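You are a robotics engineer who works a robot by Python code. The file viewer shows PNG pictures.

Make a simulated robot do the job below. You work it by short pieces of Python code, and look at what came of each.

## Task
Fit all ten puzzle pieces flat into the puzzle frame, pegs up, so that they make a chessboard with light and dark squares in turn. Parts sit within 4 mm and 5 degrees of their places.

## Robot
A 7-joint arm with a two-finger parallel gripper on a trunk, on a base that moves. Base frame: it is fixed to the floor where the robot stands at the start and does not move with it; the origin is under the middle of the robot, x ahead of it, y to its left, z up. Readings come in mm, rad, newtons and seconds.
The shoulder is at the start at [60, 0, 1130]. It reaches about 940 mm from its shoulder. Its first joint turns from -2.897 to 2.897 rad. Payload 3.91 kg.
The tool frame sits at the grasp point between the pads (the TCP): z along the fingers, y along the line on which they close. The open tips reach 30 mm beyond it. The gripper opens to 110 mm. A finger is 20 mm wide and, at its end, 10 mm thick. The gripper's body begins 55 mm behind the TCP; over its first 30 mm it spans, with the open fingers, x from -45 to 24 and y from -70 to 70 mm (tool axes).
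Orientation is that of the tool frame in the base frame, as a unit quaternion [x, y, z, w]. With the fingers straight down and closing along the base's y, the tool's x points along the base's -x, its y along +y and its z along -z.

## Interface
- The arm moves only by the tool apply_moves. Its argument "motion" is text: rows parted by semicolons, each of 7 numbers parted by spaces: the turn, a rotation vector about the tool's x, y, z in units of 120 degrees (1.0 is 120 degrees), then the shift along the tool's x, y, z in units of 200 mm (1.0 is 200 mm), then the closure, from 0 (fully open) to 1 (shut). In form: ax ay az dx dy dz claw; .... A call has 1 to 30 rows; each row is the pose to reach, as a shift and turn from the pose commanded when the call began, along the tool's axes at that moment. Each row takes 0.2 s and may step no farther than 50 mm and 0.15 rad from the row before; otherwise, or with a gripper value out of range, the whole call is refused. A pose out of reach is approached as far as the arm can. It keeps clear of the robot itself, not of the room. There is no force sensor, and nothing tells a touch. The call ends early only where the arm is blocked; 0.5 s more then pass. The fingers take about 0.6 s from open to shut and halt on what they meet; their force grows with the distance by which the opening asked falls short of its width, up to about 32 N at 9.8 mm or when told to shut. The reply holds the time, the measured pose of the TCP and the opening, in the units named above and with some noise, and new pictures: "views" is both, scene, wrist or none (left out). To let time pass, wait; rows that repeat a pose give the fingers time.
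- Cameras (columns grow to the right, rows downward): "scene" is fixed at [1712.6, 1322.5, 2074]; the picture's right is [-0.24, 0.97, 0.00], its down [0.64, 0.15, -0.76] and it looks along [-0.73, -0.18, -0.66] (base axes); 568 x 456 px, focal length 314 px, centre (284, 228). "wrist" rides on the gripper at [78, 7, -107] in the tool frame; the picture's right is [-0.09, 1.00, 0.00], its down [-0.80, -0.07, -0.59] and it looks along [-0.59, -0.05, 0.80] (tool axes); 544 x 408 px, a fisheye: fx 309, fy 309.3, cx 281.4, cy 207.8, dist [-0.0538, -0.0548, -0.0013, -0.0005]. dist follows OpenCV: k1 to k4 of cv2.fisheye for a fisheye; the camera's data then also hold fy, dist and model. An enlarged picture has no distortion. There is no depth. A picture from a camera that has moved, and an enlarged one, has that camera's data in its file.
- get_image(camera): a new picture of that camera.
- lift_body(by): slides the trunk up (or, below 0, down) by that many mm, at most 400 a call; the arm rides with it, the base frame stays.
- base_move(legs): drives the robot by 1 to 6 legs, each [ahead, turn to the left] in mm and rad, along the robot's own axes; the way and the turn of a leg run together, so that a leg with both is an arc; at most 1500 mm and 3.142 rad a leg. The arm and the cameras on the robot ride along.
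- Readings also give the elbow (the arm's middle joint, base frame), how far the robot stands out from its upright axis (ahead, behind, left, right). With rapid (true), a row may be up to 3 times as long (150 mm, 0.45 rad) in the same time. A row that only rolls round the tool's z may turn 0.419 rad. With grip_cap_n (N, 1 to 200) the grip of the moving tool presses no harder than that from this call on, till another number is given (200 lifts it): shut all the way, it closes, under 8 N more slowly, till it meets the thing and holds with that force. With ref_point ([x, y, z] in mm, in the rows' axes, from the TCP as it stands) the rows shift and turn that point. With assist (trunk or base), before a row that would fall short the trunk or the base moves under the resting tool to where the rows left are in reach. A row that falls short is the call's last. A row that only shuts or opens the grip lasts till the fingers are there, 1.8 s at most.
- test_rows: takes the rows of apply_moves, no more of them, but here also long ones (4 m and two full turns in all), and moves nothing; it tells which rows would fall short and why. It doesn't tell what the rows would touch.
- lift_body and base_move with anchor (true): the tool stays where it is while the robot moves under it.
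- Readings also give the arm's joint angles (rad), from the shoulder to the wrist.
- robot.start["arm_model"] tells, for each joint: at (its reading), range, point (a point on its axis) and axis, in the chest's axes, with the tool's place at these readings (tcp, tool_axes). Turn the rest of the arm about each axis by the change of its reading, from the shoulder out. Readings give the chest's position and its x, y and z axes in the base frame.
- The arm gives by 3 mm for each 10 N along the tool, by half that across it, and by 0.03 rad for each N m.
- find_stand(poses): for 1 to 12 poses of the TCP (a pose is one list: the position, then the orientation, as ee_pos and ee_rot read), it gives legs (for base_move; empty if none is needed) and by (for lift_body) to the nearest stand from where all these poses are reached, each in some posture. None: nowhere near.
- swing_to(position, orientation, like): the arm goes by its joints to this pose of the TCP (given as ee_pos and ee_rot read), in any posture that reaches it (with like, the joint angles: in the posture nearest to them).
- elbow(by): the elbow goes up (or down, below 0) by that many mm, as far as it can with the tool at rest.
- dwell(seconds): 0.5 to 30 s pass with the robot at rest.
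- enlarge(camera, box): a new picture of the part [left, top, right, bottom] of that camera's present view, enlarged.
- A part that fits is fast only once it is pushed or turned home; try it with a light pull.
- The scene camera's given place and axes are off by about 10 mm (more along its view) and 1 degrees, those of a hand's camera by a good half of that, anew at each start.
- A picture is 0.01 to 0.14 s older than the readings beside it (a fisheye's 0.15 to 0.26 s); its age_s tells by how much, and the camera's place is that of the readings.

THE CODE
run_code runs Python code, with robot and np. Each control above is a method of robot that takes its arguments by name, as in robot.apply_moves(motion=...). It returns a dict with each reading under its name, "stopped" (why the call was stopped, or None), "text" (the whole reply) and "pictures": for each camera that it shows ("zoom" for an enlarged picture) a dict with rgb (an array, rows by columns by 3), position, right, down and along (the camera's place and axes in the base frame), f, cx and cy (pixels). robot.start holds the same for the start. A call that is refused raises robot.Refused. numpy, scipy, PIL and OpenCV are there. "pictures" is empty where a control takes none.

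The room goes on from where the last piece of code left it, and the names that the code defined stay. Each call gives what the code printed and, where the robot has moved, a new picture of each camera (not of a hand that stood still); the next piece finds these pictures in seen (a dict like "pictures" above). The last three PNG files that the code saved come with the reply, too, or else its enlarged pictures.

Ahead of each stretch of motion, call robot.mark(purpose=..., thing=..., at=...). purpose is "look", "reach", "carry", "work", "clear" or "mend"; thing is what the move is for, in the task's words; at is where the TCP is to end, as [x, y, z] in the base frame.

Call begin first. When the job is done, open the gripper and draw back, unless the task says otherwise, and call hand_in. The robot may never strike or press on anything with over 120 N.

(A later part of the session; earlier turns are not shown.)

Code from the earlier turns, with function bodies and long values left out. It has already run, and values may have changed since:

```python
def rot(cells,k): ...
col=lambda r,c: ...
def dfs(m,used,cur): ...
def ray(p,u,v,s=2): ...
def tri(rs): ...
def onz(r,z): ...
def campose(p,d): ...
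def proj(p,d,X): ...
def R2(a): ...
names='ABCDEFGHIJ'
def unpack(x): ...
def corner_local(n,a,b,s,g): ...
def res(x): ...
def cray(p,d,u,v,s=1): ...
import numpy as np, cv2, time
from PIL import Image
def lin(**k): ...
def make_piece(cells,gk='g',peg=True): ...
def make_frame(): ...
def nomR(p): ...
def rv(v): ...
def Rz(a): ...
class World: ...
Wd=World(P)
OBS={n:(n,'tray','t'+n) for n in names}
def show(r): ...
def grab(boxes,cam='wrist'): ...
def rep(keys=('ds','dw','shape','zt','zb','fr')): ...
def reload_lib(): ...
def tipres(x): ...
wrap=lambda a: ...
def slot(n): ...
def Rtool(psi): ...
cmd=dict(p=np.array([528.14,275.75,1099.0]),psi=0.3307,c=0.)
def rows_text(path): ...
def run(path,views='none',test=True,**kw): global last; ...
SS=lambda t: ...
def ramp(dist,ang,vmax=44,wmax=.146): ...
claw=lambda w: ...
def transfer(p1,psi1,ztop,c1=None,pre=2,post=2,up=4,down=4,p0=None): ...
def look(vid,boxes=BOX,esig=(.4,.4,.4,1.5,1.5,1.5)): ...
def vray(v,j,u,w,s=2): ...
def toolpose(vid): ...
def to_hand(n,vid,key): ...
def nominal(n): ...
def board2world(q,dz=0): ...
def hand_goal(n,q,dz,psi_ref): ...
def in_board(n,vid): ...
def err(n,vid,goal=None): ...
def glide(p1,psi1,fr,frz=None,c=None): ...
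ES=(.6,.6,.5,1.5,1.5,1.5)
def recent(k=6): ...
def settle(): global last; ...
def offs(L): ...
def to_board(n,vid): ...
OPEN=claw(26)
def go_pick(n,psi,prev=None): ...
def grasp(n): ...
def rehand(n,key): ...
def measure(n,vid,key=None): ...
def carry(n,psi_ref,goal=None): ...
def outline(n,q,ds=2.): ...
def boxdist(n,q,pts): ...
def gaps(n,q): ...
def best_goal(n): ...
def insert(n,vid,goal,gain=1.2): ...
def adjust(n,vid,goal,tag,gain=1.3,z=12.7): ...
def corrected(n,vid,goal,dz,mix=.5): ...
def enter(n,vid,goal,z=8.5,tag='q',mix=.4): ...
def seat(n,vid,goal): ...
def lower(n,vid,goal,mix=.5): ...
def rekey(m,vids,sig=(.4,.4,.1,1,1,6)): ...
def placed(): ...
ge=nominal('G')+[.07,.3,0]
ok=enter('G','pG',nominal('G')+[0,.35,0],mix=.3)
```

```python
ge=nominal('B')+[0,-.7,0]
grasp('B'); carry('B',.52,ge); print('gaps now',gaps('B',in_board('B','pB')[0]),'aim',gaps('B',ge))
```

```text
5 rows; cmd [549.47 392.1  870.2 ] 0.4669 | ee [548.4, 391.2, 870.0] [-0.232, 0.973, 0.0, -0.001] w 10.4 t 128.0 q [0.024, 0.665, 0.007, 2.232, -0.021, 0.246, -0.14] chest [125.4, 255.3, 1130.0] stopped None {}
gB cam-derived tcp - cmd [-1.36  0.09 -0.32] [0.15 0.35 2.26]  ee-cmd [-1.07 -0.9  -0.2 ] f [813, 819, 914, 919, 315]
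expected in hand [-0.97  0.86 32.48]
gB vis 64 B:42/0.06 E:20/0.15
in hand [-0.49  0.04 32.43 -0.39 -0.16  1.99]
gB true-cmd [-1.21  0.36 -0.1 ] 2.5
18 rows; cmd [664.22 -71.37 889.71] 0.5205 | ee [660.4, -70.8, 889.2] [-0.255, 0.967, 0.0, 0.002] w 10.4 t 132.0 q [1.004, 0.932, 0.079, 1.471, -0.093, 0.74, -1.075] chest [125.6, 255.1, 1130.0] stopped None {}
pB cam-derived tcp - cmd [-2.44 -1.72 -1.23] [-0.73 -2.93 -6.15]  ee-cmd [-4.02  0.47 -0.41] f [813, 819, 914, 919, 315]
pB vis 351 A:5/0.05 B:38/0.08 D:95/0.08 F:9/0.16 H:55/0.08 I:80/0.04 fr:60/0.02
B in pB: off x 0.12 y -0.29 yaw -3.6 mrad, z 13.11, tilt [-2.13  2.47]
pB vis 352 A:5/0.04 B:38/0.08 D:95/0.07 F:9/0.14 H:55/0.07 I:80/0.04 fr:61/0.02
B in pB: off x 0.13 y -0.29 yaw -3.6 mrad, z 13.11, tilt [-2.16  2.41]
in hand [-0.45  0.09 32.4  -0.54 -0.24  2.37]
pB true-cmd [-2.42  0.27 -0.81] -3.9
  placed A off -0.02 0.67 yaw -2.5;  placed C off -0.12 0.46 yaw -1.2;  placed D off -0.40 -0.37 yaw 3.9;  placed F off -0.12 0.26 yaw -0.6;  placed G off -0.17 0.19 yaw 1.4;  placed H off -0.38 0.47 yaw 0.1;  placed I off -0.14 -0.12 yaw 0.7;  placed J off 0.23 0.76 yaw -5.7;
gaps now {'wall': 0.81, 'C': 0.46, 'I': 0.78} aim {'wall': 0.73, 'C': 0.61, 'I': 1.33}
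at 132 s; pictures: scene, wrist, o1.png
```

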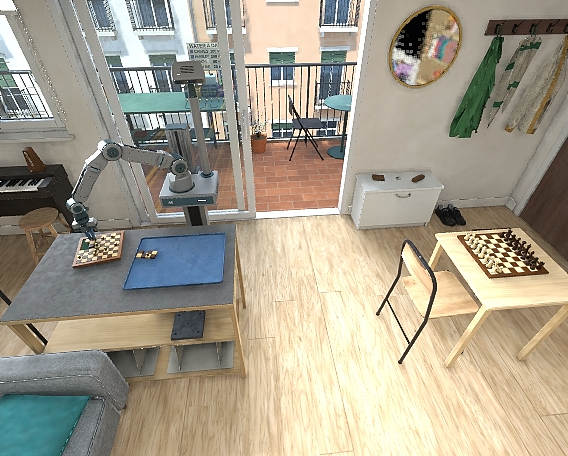

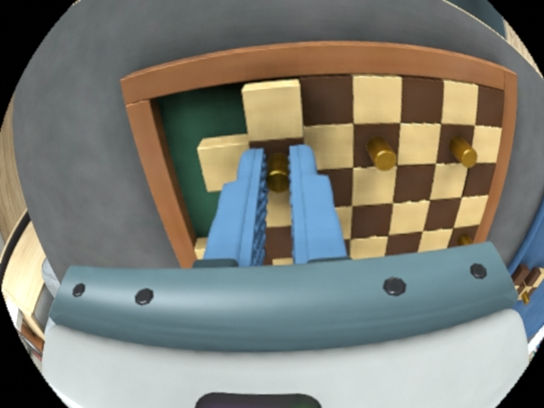

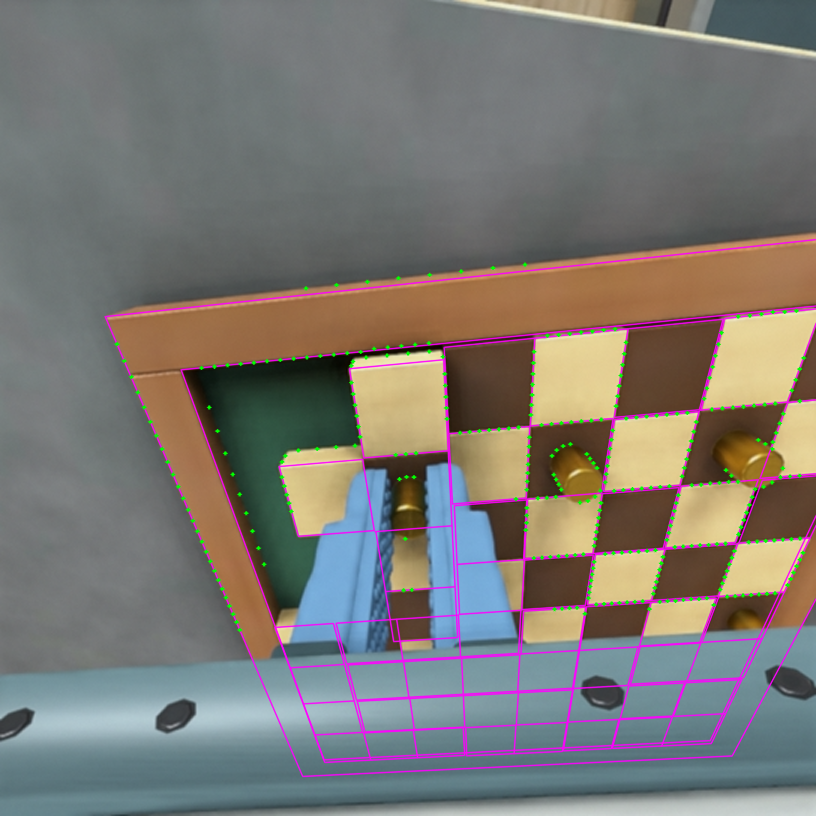

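```python
print(lower('B','pB',nominal('B')+[-.08,.35,0],mix=.3))
```

```text
4 rows; cmd [663.68 -70.81 875.24] 0.5233 | ee [661.0, -70.3, 875.8] [-0.255, 0.967, -0.002, 0.001] w 10.4 t 133.4 q [1.0, 0.955, 0.075, 1.468, -0.094, 0.719, -1.073] chest [125.3, 255.2, 1130.1] stopped None {}
dB cam-derived tcp - cmd [-1.16  0.42  1.5 ] [-2.79 -3.33 -5.76]  ee-cmd [-2.68  0.51  0.56] f [813, 819, 914, 919, 315]
dB vis 292 B:40/0.06 D:80/0.07 H:26/0.06 I:78/0.04 fr:60/0.02
B in dB: off x 0.07 y 0.00 yaw 2.0 mrad, z 0.35, tilt [-2.1   4.01]
dB vis 292 B:40/0.06 D:80/0.07 H:26/0.07 I:78/0.04 fr:60/0.02
B in dB: off x 0.07 y 0.01 yaw 2.1 mrad, z 0.35, tilt [-2.11  4.09]
in hand [-0.16  0.19 32.18 -0.67 -0.85  7.72]
dB true-cmd [-1.77  0.07  0.7 ] -6.3
  placed A off -0.02 0.67 yaw -2.5;  placed C off -0.12 0.46 yaw -1.2;  placed D off -0.41 -0.37 yaw 3.8;  placed F off -0.12 0.26 yaw -0.6;  placed G off -0.17 0.18 yaw 1.4;  placed H off -0.39 0.47 yaw 0.1;  placed I off -0.15 -0.11 yaw 0.8;  placed J off 0.23 0.76 yaw -5.8;
gaps {'wall': 0.76, 'C': 0.5, 'I': 0.63}
True
at 134 s; pictures: scene, wrist, o1.png
```

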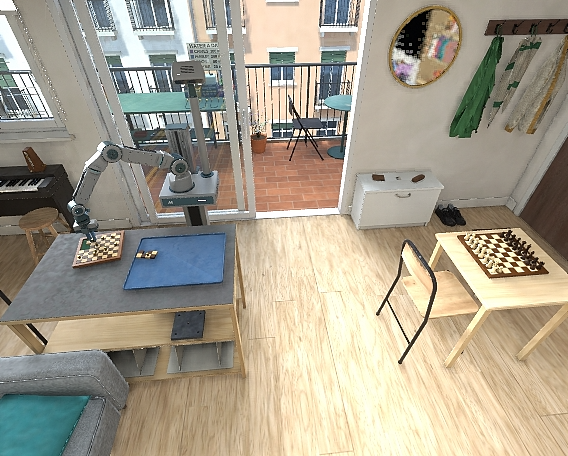

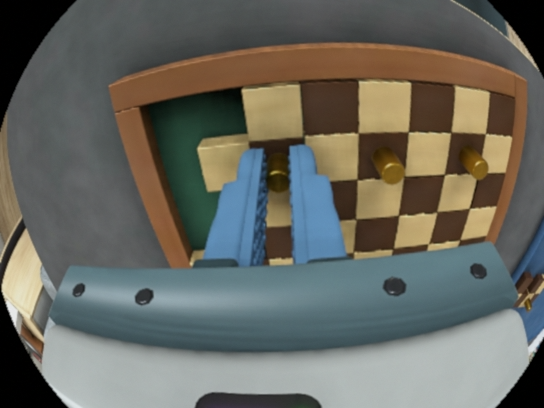

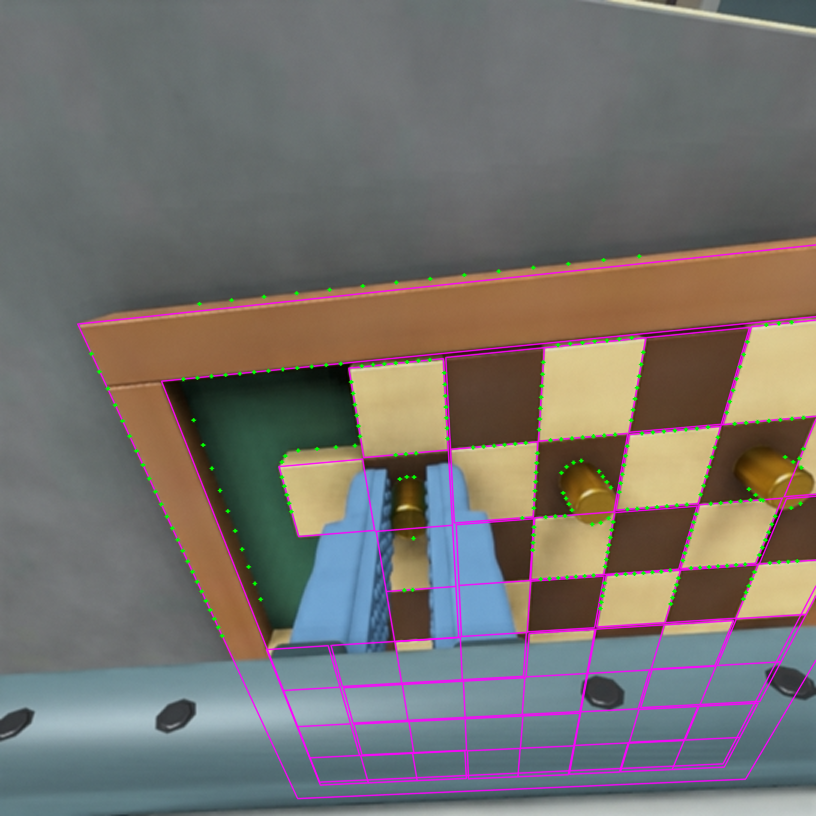

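```python
to_board('B','dB'); go_pick('E',.15,'B')
```

```text
1 rows; cmd [663.68 -70.81 875.24] 0.5233 | ee [661.1, -70.2, 873.5] [-0.259, 0.966, -0.002, 0.001] w 26.4 t 134.6 q [1.002, 0.958, 0.077, 1.468, -0.098, 0.717, -1.08] chest [125.5, 255.2, 1130.0] stopped None {}
14 rows; cmd [693.36 299.66 893.4 ] 0.1546 | ee [691.7, 299.3, 893.2] [-0.079, 0.997, -0.002, 0.0] w 26.4 t 137.7 q [0.25, 0.777, -0.038, 1.806, 0.042, 0.56, -0.141] chest [125.5, 255.2, 1130.0] stopped None {}
hE cam-derived tcp - cmd [-0.78  0.11 -0.69] [-5.51  0.81  5.39]  ee-cmd [-1.66 -0.36 -0.2 ] f [813, 819, 914, 919, 315]
hE vis 138 E:124/0.06 fr:8/0.16
hE true-cmd [-1.26  0.86  1.89] 4.1
at 138 s; pictures: scene, wrist, o1.png
```

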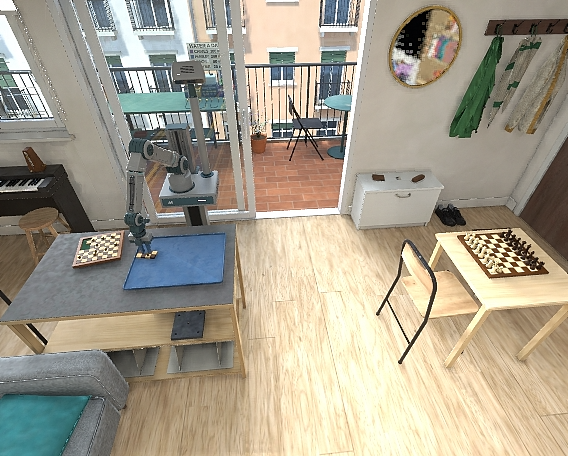

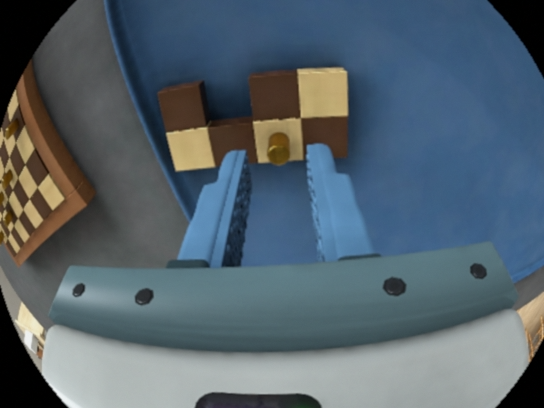

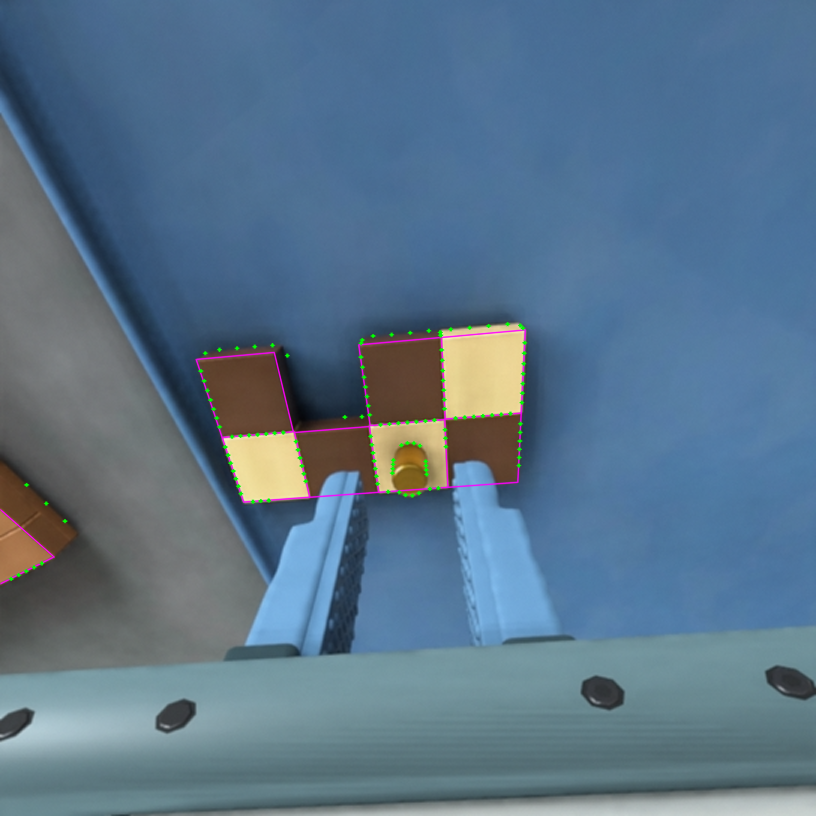

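```python
OFFB=np.array([-2.25,-.4,.1])
ge=nominal('E')+[0,.05,0]
grasp('E'); carry('E',-1.05,ge); print('gaps now',gaps('E',in_board('E','pE')[0]),'aim',gaps('E',ge)); g=best_goal('E')
```

```text
5 rows; cmd [693.01 299.3  870.2 ] 0.1546 | ee [691.2, 299.4, 868.9] [-0.074, 0.997, -0.002, -0.001] w 10.7 t 139.2 q [0.253, 0.826, -0.037, 1.799, 0.047, 0.52, -0.138] chest [125.5, 255.3, 1130.0] stopped None {}
gE cam-derived tcp - cmd [-1.49  0.87 -1.27] [-1.85  0.79 -2.33]  ee-cmd [-1.81  0.1  -1.3 ] f [813, 819, 914, 919, 315]
expected in hand [-0.26  0.01 31.53]
gE vis 86 E:84/0.06
in hand [-0.53 -0.06 32.28  0.44 -2.83 -3.06]
gE true-cmd [-1.49  0.87 -1.27] -2.3
17 rows; cmd [ 712.49 -101.77  889.59] -1.0451 | ee [710.1, -102.9, 888.5] [0.5, 0.866, -0.001, 0.0] w 10.7 t 143.0 q [0.791, 1.086, -0.3, 1.175, 0.332, 0.925, 0.237] chest [125.5, 255.1, 1130.0] stopped None {}
pE cam-derived tcp - cmd [-2.05 -2.45  0.3 ] [-3.13  0.76  0.61]  ee-cmd [-2.49 -1.13 -0.99] f [813, 819, 914, 919, 315]
pE vis 520 A:78/0.05 B:88/0.16 C:66/0.08 E:78/0.08 G:60/0.05 I:63/0.04 J:16/0.04 fr:55/0.10
E in pE: off x -0.58 y -0.67 yaw 0.6 mrad, z 13.26, tilt [0.11 6.9 ]
pE vis 520 A:78/0.04 B:88/0.08 C:66/0.05 E:78/0.08 G:60/0.06 I:63/0.05 J:16/0.03 fr:55/0.03
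E in pE: off x -0.46 y -0.72 yaw 1.0 mrad, z 13.24, tilt [0.94 6.92]
in hand [-0.65  0.03 32.3   0.3  -4.16 -2.08]
pE true-cmd [-2.4  -1.16 -0.64] -0.0
  placed A off -0.01 0.68 yaw -2.5;  placed B off 0.35 -0.18 yaw -2.3;  placed C off -0.12 0.44 yaw -0.5;  placed D off -0.41 -0.37 yaw 3.8;  placed F off -0.12 0.26 yaw -0.6;  placed G off -0.14 0.20 yaw 1.7;  placed H off -0.39 0.47 yaw 0.1;  placed I off -0.15 -0.12 yaw 0.9;  placed J off 0.23 0.75 yaw -5.6;
gaps now {'wall': -0.06, 'B': -0.05, 'C': 1.08, 'G': 1.08} aim {'wall': 0.72, 'B': 0.14, 'C': 0.61, 'G': 0.6}
goal off [ 0.02 -0.11 -0.41] gaps {'wall': 0.6, 'B': 0.3, 'C': 0.58, 'G': 0.58}
at 144 s; pictures: scene, wrist, o1.png
```

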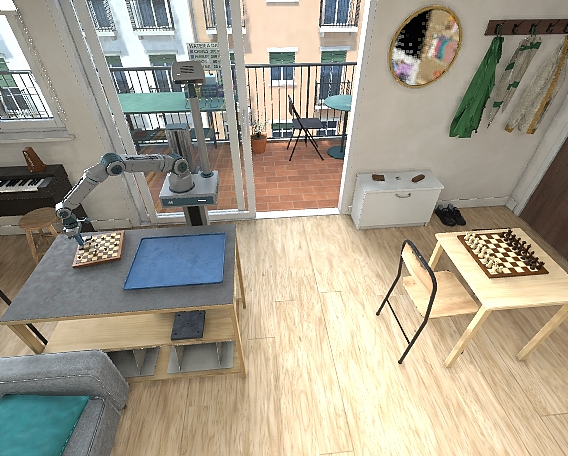

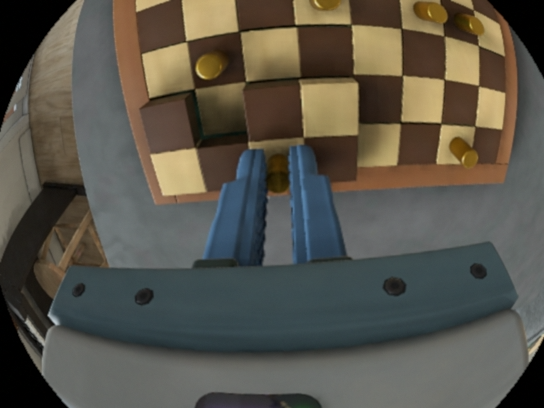

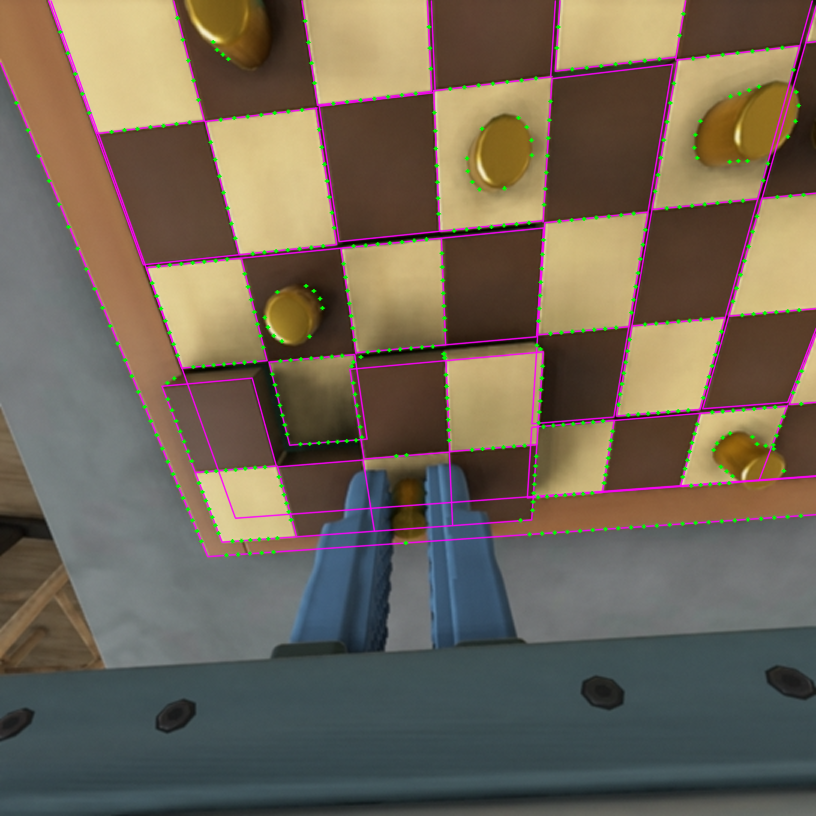

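```python
Wd.prior['bB'][1][:]=[1,1,.1,1,1,15]
Wd.fit(['pE'],[i for i in Wd.views if i[0] in 'pqd' or i in('s0','w1')],rngs=(.7,.7),free=lambda k:k[0]!='t' and k not in('zt','ds')); Wd.report('pE'); placed(); err('E','pE')
for dy in(-.5,-.35,-.2,-.05):
    print(dy,[min(gaps('E',nominal('E')+[dx,dy,-.002]).values()) for dx in(-.2,0,.15,.3)])
Wd.draw('pE',0,'o1.png');Wd.draw('pE',1,'o2.png')
```

```text
pE vis 520 A:79/0.04 B:88/0.08 C:66/0.04 E:78/0.08 G:60/0.06 I:64/0.06 J:16/0.03 fr:55/0.03
A off -0.01 0.67 yaw -2.5 z -0.00; B off 0.37 -0.19 yaw -3.1 z 0.01; C off -0.12 0.44 yaw -0.5 z -0.05; D off -0.41 -0.37 yaw 3.8 z 0.07; F off -0.12 0.26 yaw -0.6 z 0.08; G off -0.13 0.19 yaw 1.7 z -0.00; H off -0.39 0.47 yaw 0.2 z -0.06; I off -0.15 -0.13 yaw 0.9 z 0.02; J off 0.23 0.75 yaw -5.6 z 0.05; 
E in pE: off x -0.45 y -0.73 yaw 1.0 mrad, z 13.24, tilt [1.02 6.92]
-0.5 [0.14, 0.14, 0.14, 0.14]
-0.35 [0.29, 0.29, 0.29, 0.25]
-0.2 [0.31, 0.35, 0.4, 0.25]
-0.05 [0.18, 0.22, 0.33, 0.25]
at 144 s; pictures: o1.png, o2.png
```

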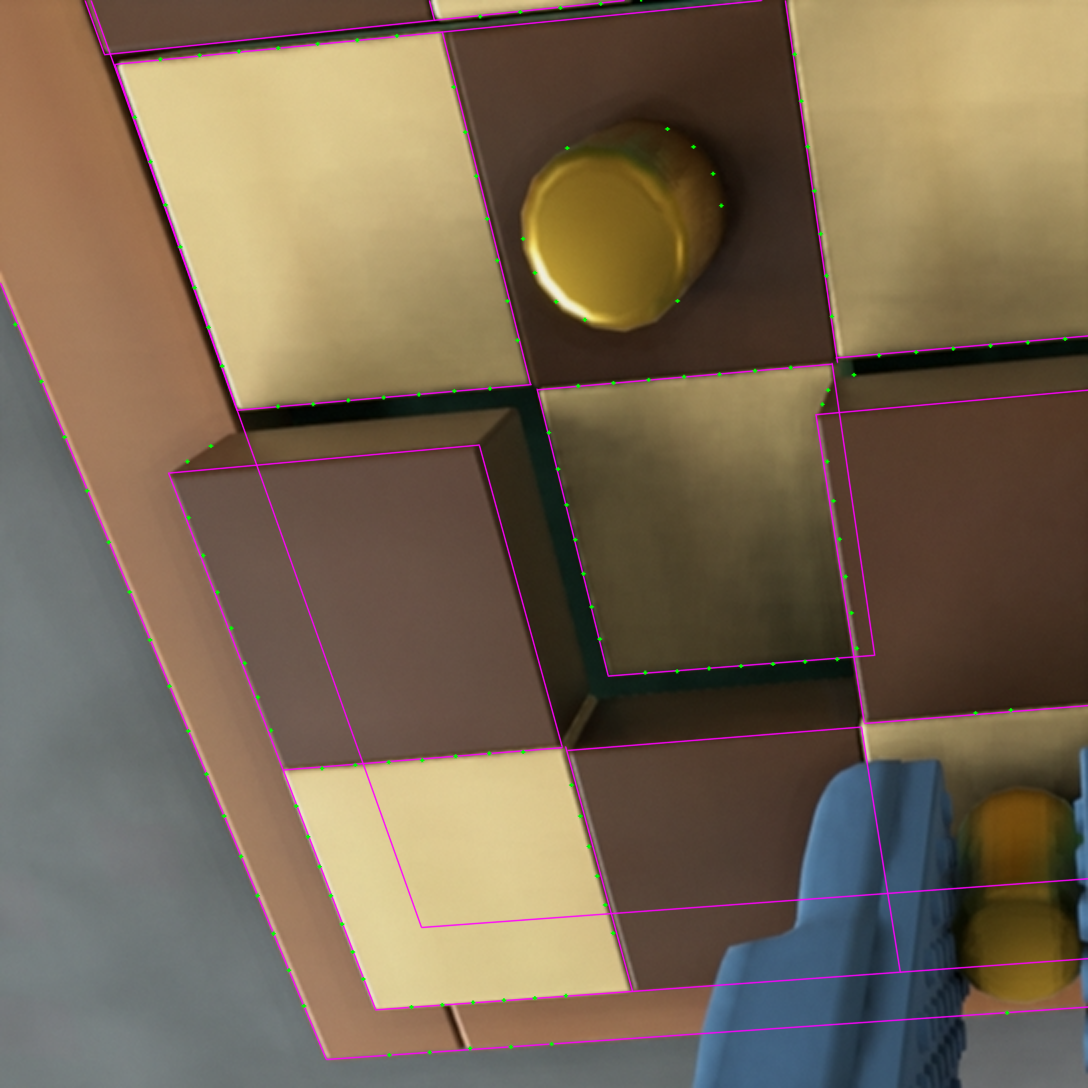

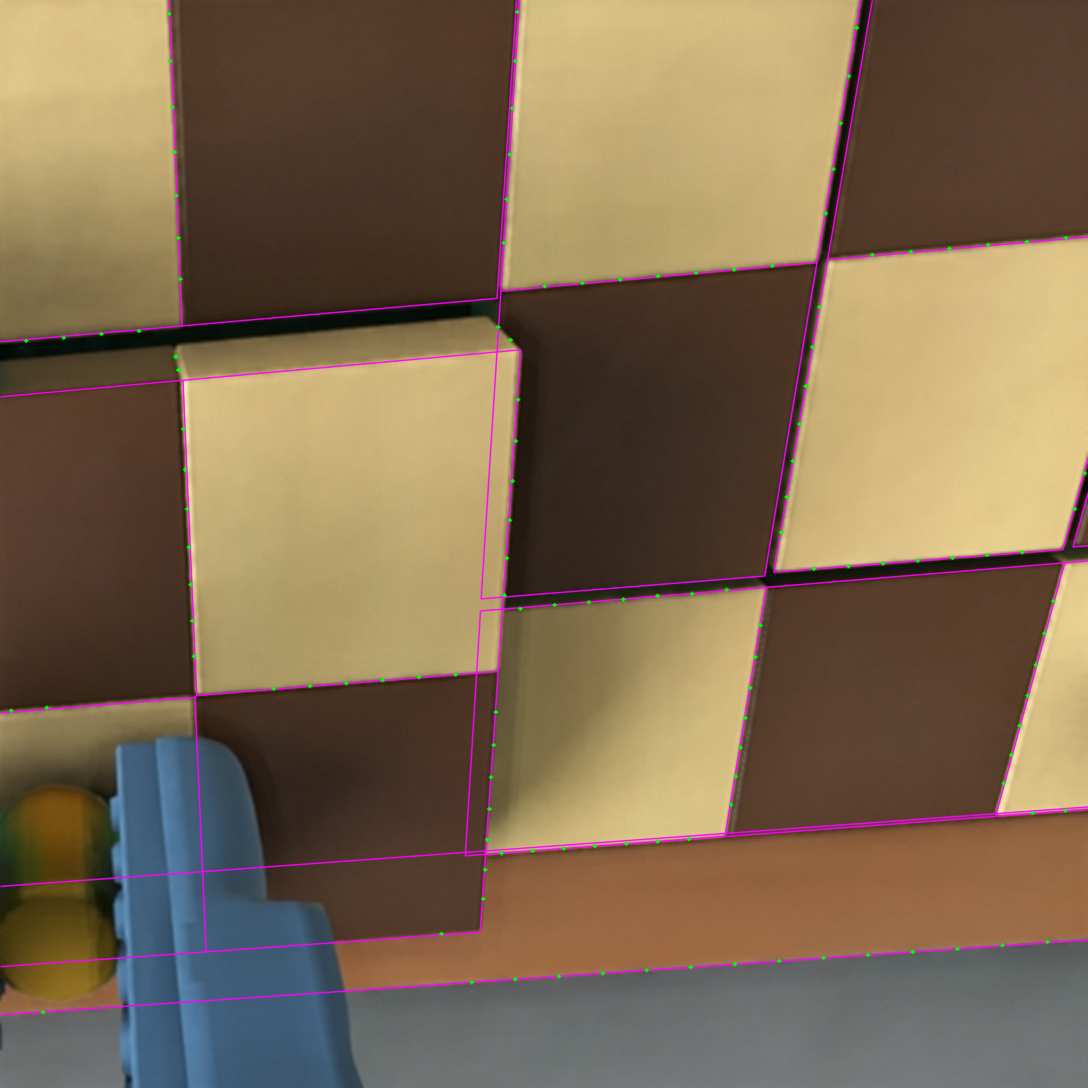

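```python
ok=enter('E','pE',nominal('E')+[.1,-.2,-.001],mix=.35); print(ok)
if ok: print(seat('E','qE',nominal('E')+[.05,-.15,0.]))
```

```text
3 rows; cmd [ 712.65 -101.3   884.12] -1.0467 | ee [711.5, -102.8, 883.8] [0.499, 0.866, -0.001, 0.0] w 10.7 t 144.5 q [0.789, 1.094, -0.298, 1.173, 0.332, 0.918, 0.239] chest [125.7, 255.1, 1130.0] stopped None {}
qE cam-derived tcp - cmd [-1.67 -0.14 -0.43] [-3.16  0.92  1.62]  ee-cmd [-1.15 -1.4   0.18] f [813, 819, 914, 919, 315]
qE vis 506 A:75/0.04 B:97/0.07 C:66/0.09 E:73/0.08 G:57/0.06 I:64/0.07 J:14/0.06 fr:52/0.03
E in qE: off x 0.76 y -0.11 yaw 0.7 mrad, z 7.98, tilt [1.   8.03]
qE vis 506 A:75/0.04 B:97/0.04 C:66/0.07 E:73/0.08 G:57/0.06 I:64/0.05 J:14/0.05 fr:52/0.02
E in qE: off x 0.75 y -0.11 yaw 0.7 mrad, z 8.00, tilt [0.89 8.08]
in hand [-0.63  0.03 32.27  0.68 -5.12 -2.29]
qE true-cmd [-1.8  -0.48 -0.44] 1.6
  placed A off 0.00 0.67 yaw -2.4;  placed B off 0.30 -0.16 yaw -1.1;  placed C off -0.10 0.42 yaw 0.5;  placed D off -0.41 -0.38 yaw 3.8;  placed F off -0.11 0.25 yaw -0.5;  placed G off -0.10 0.20 yaw 1.8;  placed H off -0.38 0.46 yaw 0.2;  placed I off -0.15 -0.13 yaw 0.9;  placed J off 0.24 0.74 yaw -5.6;
gaps {'wall': 0.57, 'B': 0.28, 'C': -0.06, 'G': -0.11}
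True
3 rows; cmd [ 712.33 -101.73  875.18] -1.0459 | ee [710.6, -102.6, 875.8] [0.499, 0.866, -0.001, 0.001] w 10.7 t 145.8 q [0.792, 1.108, -0.295, 1.169, 0.335, 0.909, 0.237] chest [125.4, 255.2, 1130.1] stopped None {}
dE cam-derived tcp - cmd [-1.72 -0.32  0.63] [-0.64  0.93 -1.66]  ee-cmd [-1.73 -0.87  0.62] f [813, 819, 914, 919, 315]
dE vis 477 A:70/0.04 B:96/0.09 C:66/0.10 E:56/0.09 G:60/0.08 I:63/0.07 J:10/0.03 fr:49/0.07
E in dE: off x -0.23 y -0.18 yaw 1.2 mrad, z -0.02, tilt [0.19 5.74]
dE vis 477 A:70/0.03 B:96/0.06 C:66/0.08 E:56/0.09 G:60/0.06 I:63/0.06 J:10/0.03 fr:49/0.07
E in dE: off x -0.25 y -0.18 yaw 1.2 mrad, z 0.02, tilt [0.05 5.59]
in hand [-0.52 -0.08 32.06  1.25 -4.3  -1.35]
dE true-cmd [-2.14 -0.69  0.3 ] 0.4
  placed A off 0.01 0.67 yaw -2.5;  placed B off 0.20 -0.17 yaw -1.8;  placed C off -0.09 0.41 yaw 0.8;  placed D off -0.41 -0.38 yaw 3.8;  placed F off -0.11 0.25 yaw -0.5;  placed G off -0.06 0.18 yaw 1.4;  placed H off -0.38 0.46 yaw 0.2;  placed I off -0.14 -0.13 yaw 0.9;  placed J off 0.24 0.73 yaw -5.6;
gaps {'wall': 0.43, 'B': 0.29, 'C': 0.99, 'G': 0.95}
True
at 146 s; pictures: scene, wrist, o1.png
```

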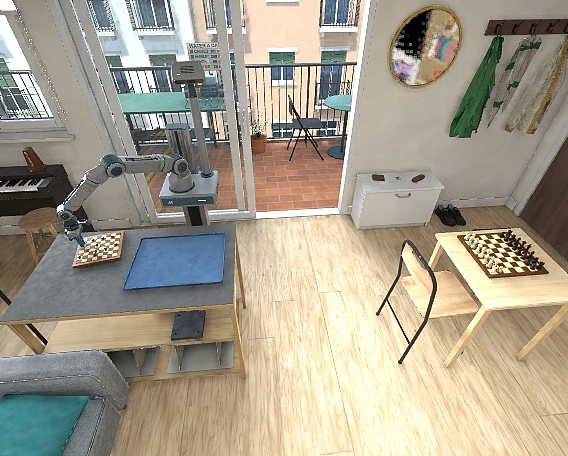

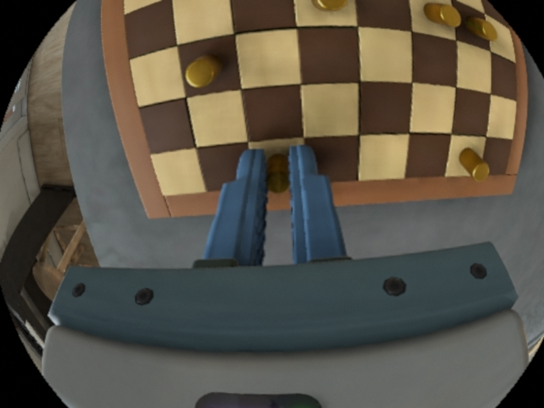

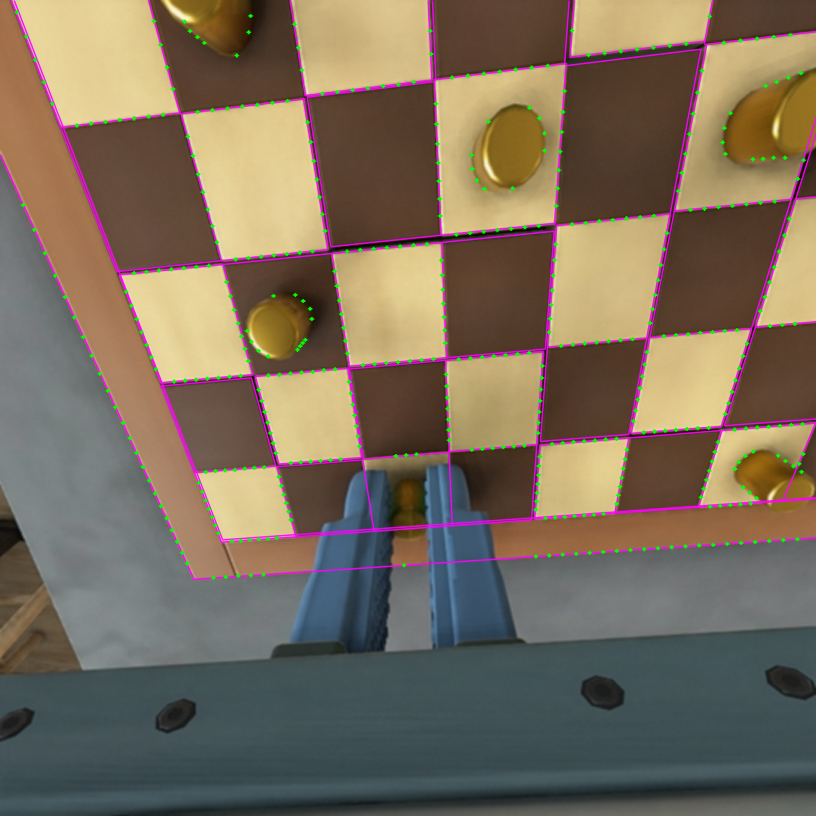

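```python
to_board('E','dE')
p1=np.array([640.,-10,1060])
robot.mark(purpose='clear',thing='finished chessboard',at=p1.tolist())
p0=cmd['p'].copy(); path=[(p0,cmd['psi'],OPEN)]
for zz,hh,c in[(.05,0,OPEN),(.17,0,OPEN),(.35,.08,.7),(.55,.28,.5),(.74,.55,.3),(.88,.8,.1),(.97,.95,0),(1,1,0)]:
    p=p0+(p1-p0)*hh; p[2]=p0[2]+(p1[2]-p0[2])*zz; path.append((p,cmd['psi'],c))
run(path[:1],test=False); run(path[1:]); settle()
for m in names:
    b=Wd.x[OBS[m][2]].copy(); Wd.add('z'+m,b,[2,2,2,30,30,30]); OBS[m]=(m,'board','z'+m)
look('end',boxes=[[190,40,330,180],[290,40,430,180],[190,140,330,280],[290,140,430,280],[170,30,450,290]],esig=ES)
Wd.addview('send','scene',grab([[68,222,128,270]],'scene'),OBS.values())
Wd.fit(['end','send'],rngs=(1.5,.8,.7),free=lambda k:k=='e:end' or (k[0]=='z' and len(k)==2 and k[1] in names))
Wd.report('end'); Wd.report('send')
for m in names: err(m,'end')
Image.fromarray(Wd.views['end']['ims'][4]['rgb']).resize((1088,1088),Image.LANCZOS).save('o1.png')
Image.fromarray(Wd.views['send']['ims'][0]['rgb']).resize((1136,912),Image.LANCZOS).save('o2.png')
a=robot.enlarge(camera='scene',box=[0,150,280,400])['pictures']['zoom']; Image.fromarray(a['rgb']).save('o3.png')
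```

```text
1 rows; cmd [ 712.33 -101.73  875.18] -1.0459 | ee [709.9, -101.0, 875.1] [0.499, 0.866, 0.0, 0.0] w 25.3 t 146.8 q [0.792, 1.108, -0.295, 1.171, 0.335, 0.906, 0.237] chest [125.4, 255.1, 1130.0] stopped None {}
8 rows; cmd [ 640.  -10. 1060.] -1.0459 | ee [636.8, -10.1, 1058.0] [0.499, 0.866, 0.0, 0.001] w 109.9 t 148.8 q [0.62, 0.572, -0.372, 1.642, 0.239, 0.97, 0.302] chest [125.4, 255.1, 1130.0] stopped None {}
end cam-derived tcp - cmd [-2.16 -1.3  -1.58] [-2.03  0.79  1.42]  ee-cmd [-3.1 -0.4 -2.2] f [971, 870, 1135, 1049, 439]
end vis 1092 A:96/0.04 B:94/0.06 C:67/0.04 D:120/0.05 E:91/0.03 F:126/0.03 G:39/0.04 H:90/0.04 I:93/0.03 J:86/0.04 fr:141/0.04 #:28/0.08
send vis 1114 A:79/0.12 B:75/0.16 C:59/0.12 D:108/0.14 E:91/0.16 F:120/0.11 G:90/0.14 H:80/0.11 I:78/0.14 J:88/0.13 fr:149/0.05 #:28/0.06
A in end: off x 0.01 y 0.79 yaw -1.6 mrad, z 0.30, tilt [-8.34 -1.37]
B in end: off x 0.08 y -0.06 yaw -0.3 mrad, z 0.23, tilt [-0.87  0.72]
C in end: off x -0.07 y 0.52 yaw 3.5 mrad, z 0.13, tilt [-10.    -6.09]
D in end: off x -0.35 y -0.21 yaw 2.8 mrad, z 0.03, tilt [-2.17  1.55]
E in end: off x -0.20 y -0.05 yaw 0.1 mrad, z 0.31, tilt [ 2.6  -1.94]
F in end: off x -0.11 y 0.47 yaw -0.2 mrad, z 0.02, tilt [-1.74 -4.97]
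G in end: off x 0.03 y 0.24 yaw -0.0 mrad, z 0.13, tilt [ 0.47 -1.84]
H in end: off x -0.28 y 0.52 yaw 0.6 mrad, z 0.04, tilt [-2.77  2.14]
I in end: off x -0.10 y 0.01 yaw 1.5 mrad, z 0.14, tilt [-1.4  -2.36]
J in end: off x 0.29 y 0.83 yaw -3.4 mrad, z 0.11, tilt [-2.44 -0.34]
at 149 s; pictures: scene, wrist, o1.png, o2.png, o3.png
```

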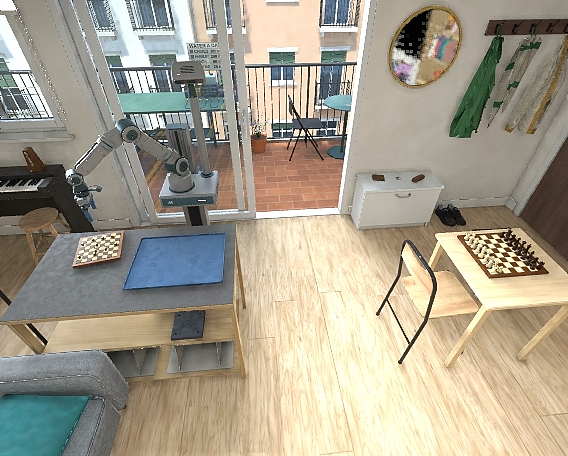

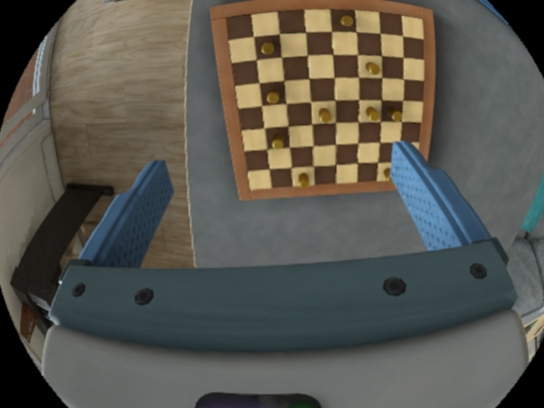

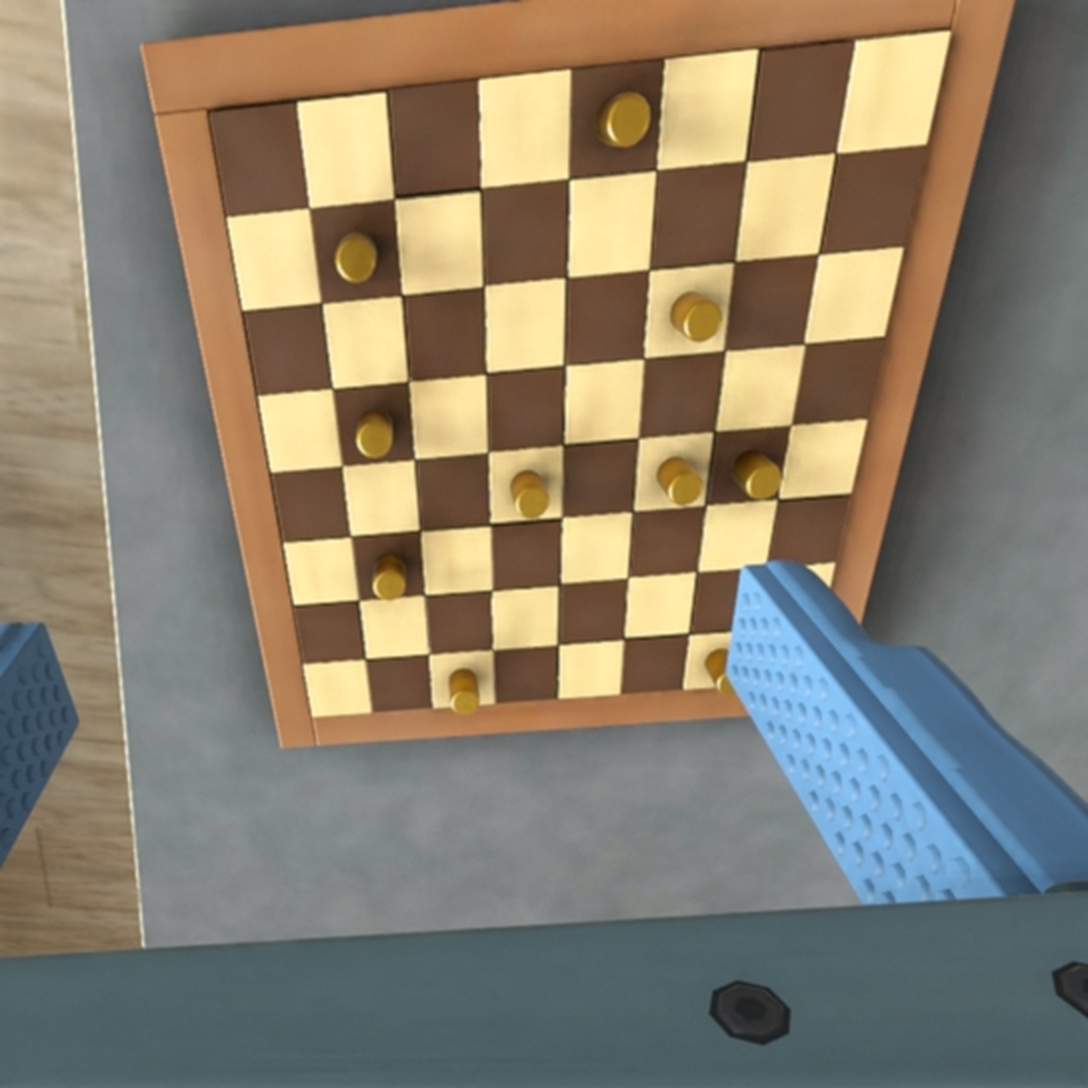

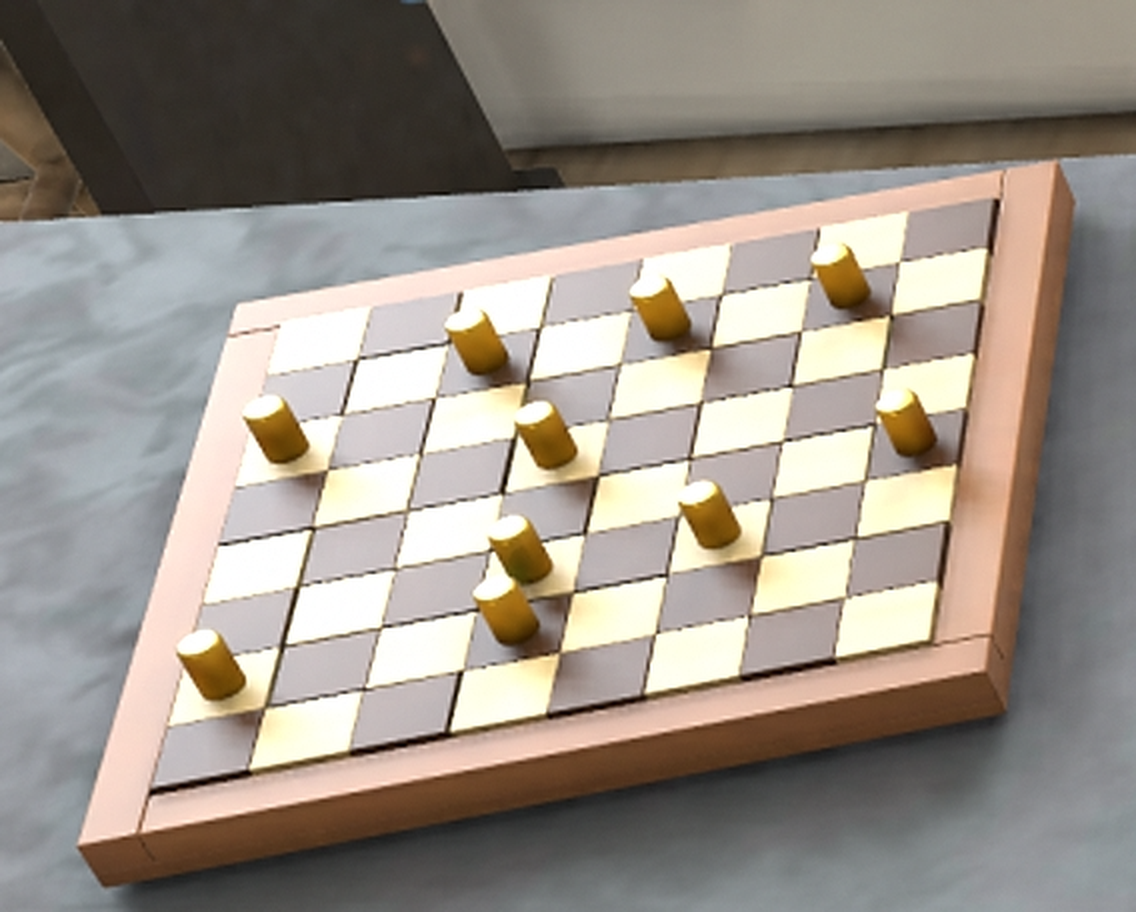

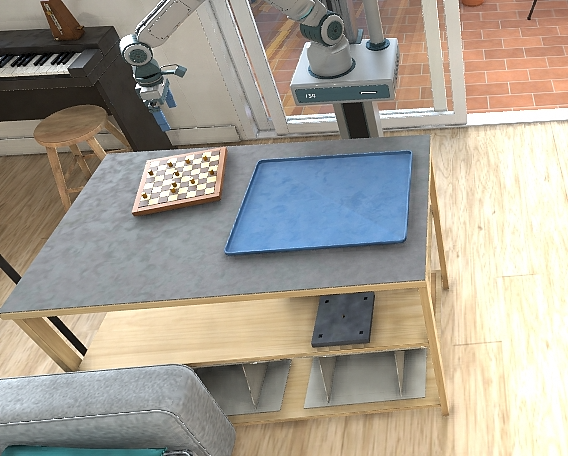

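Request:
hand_in()

```text
Handed in.
```

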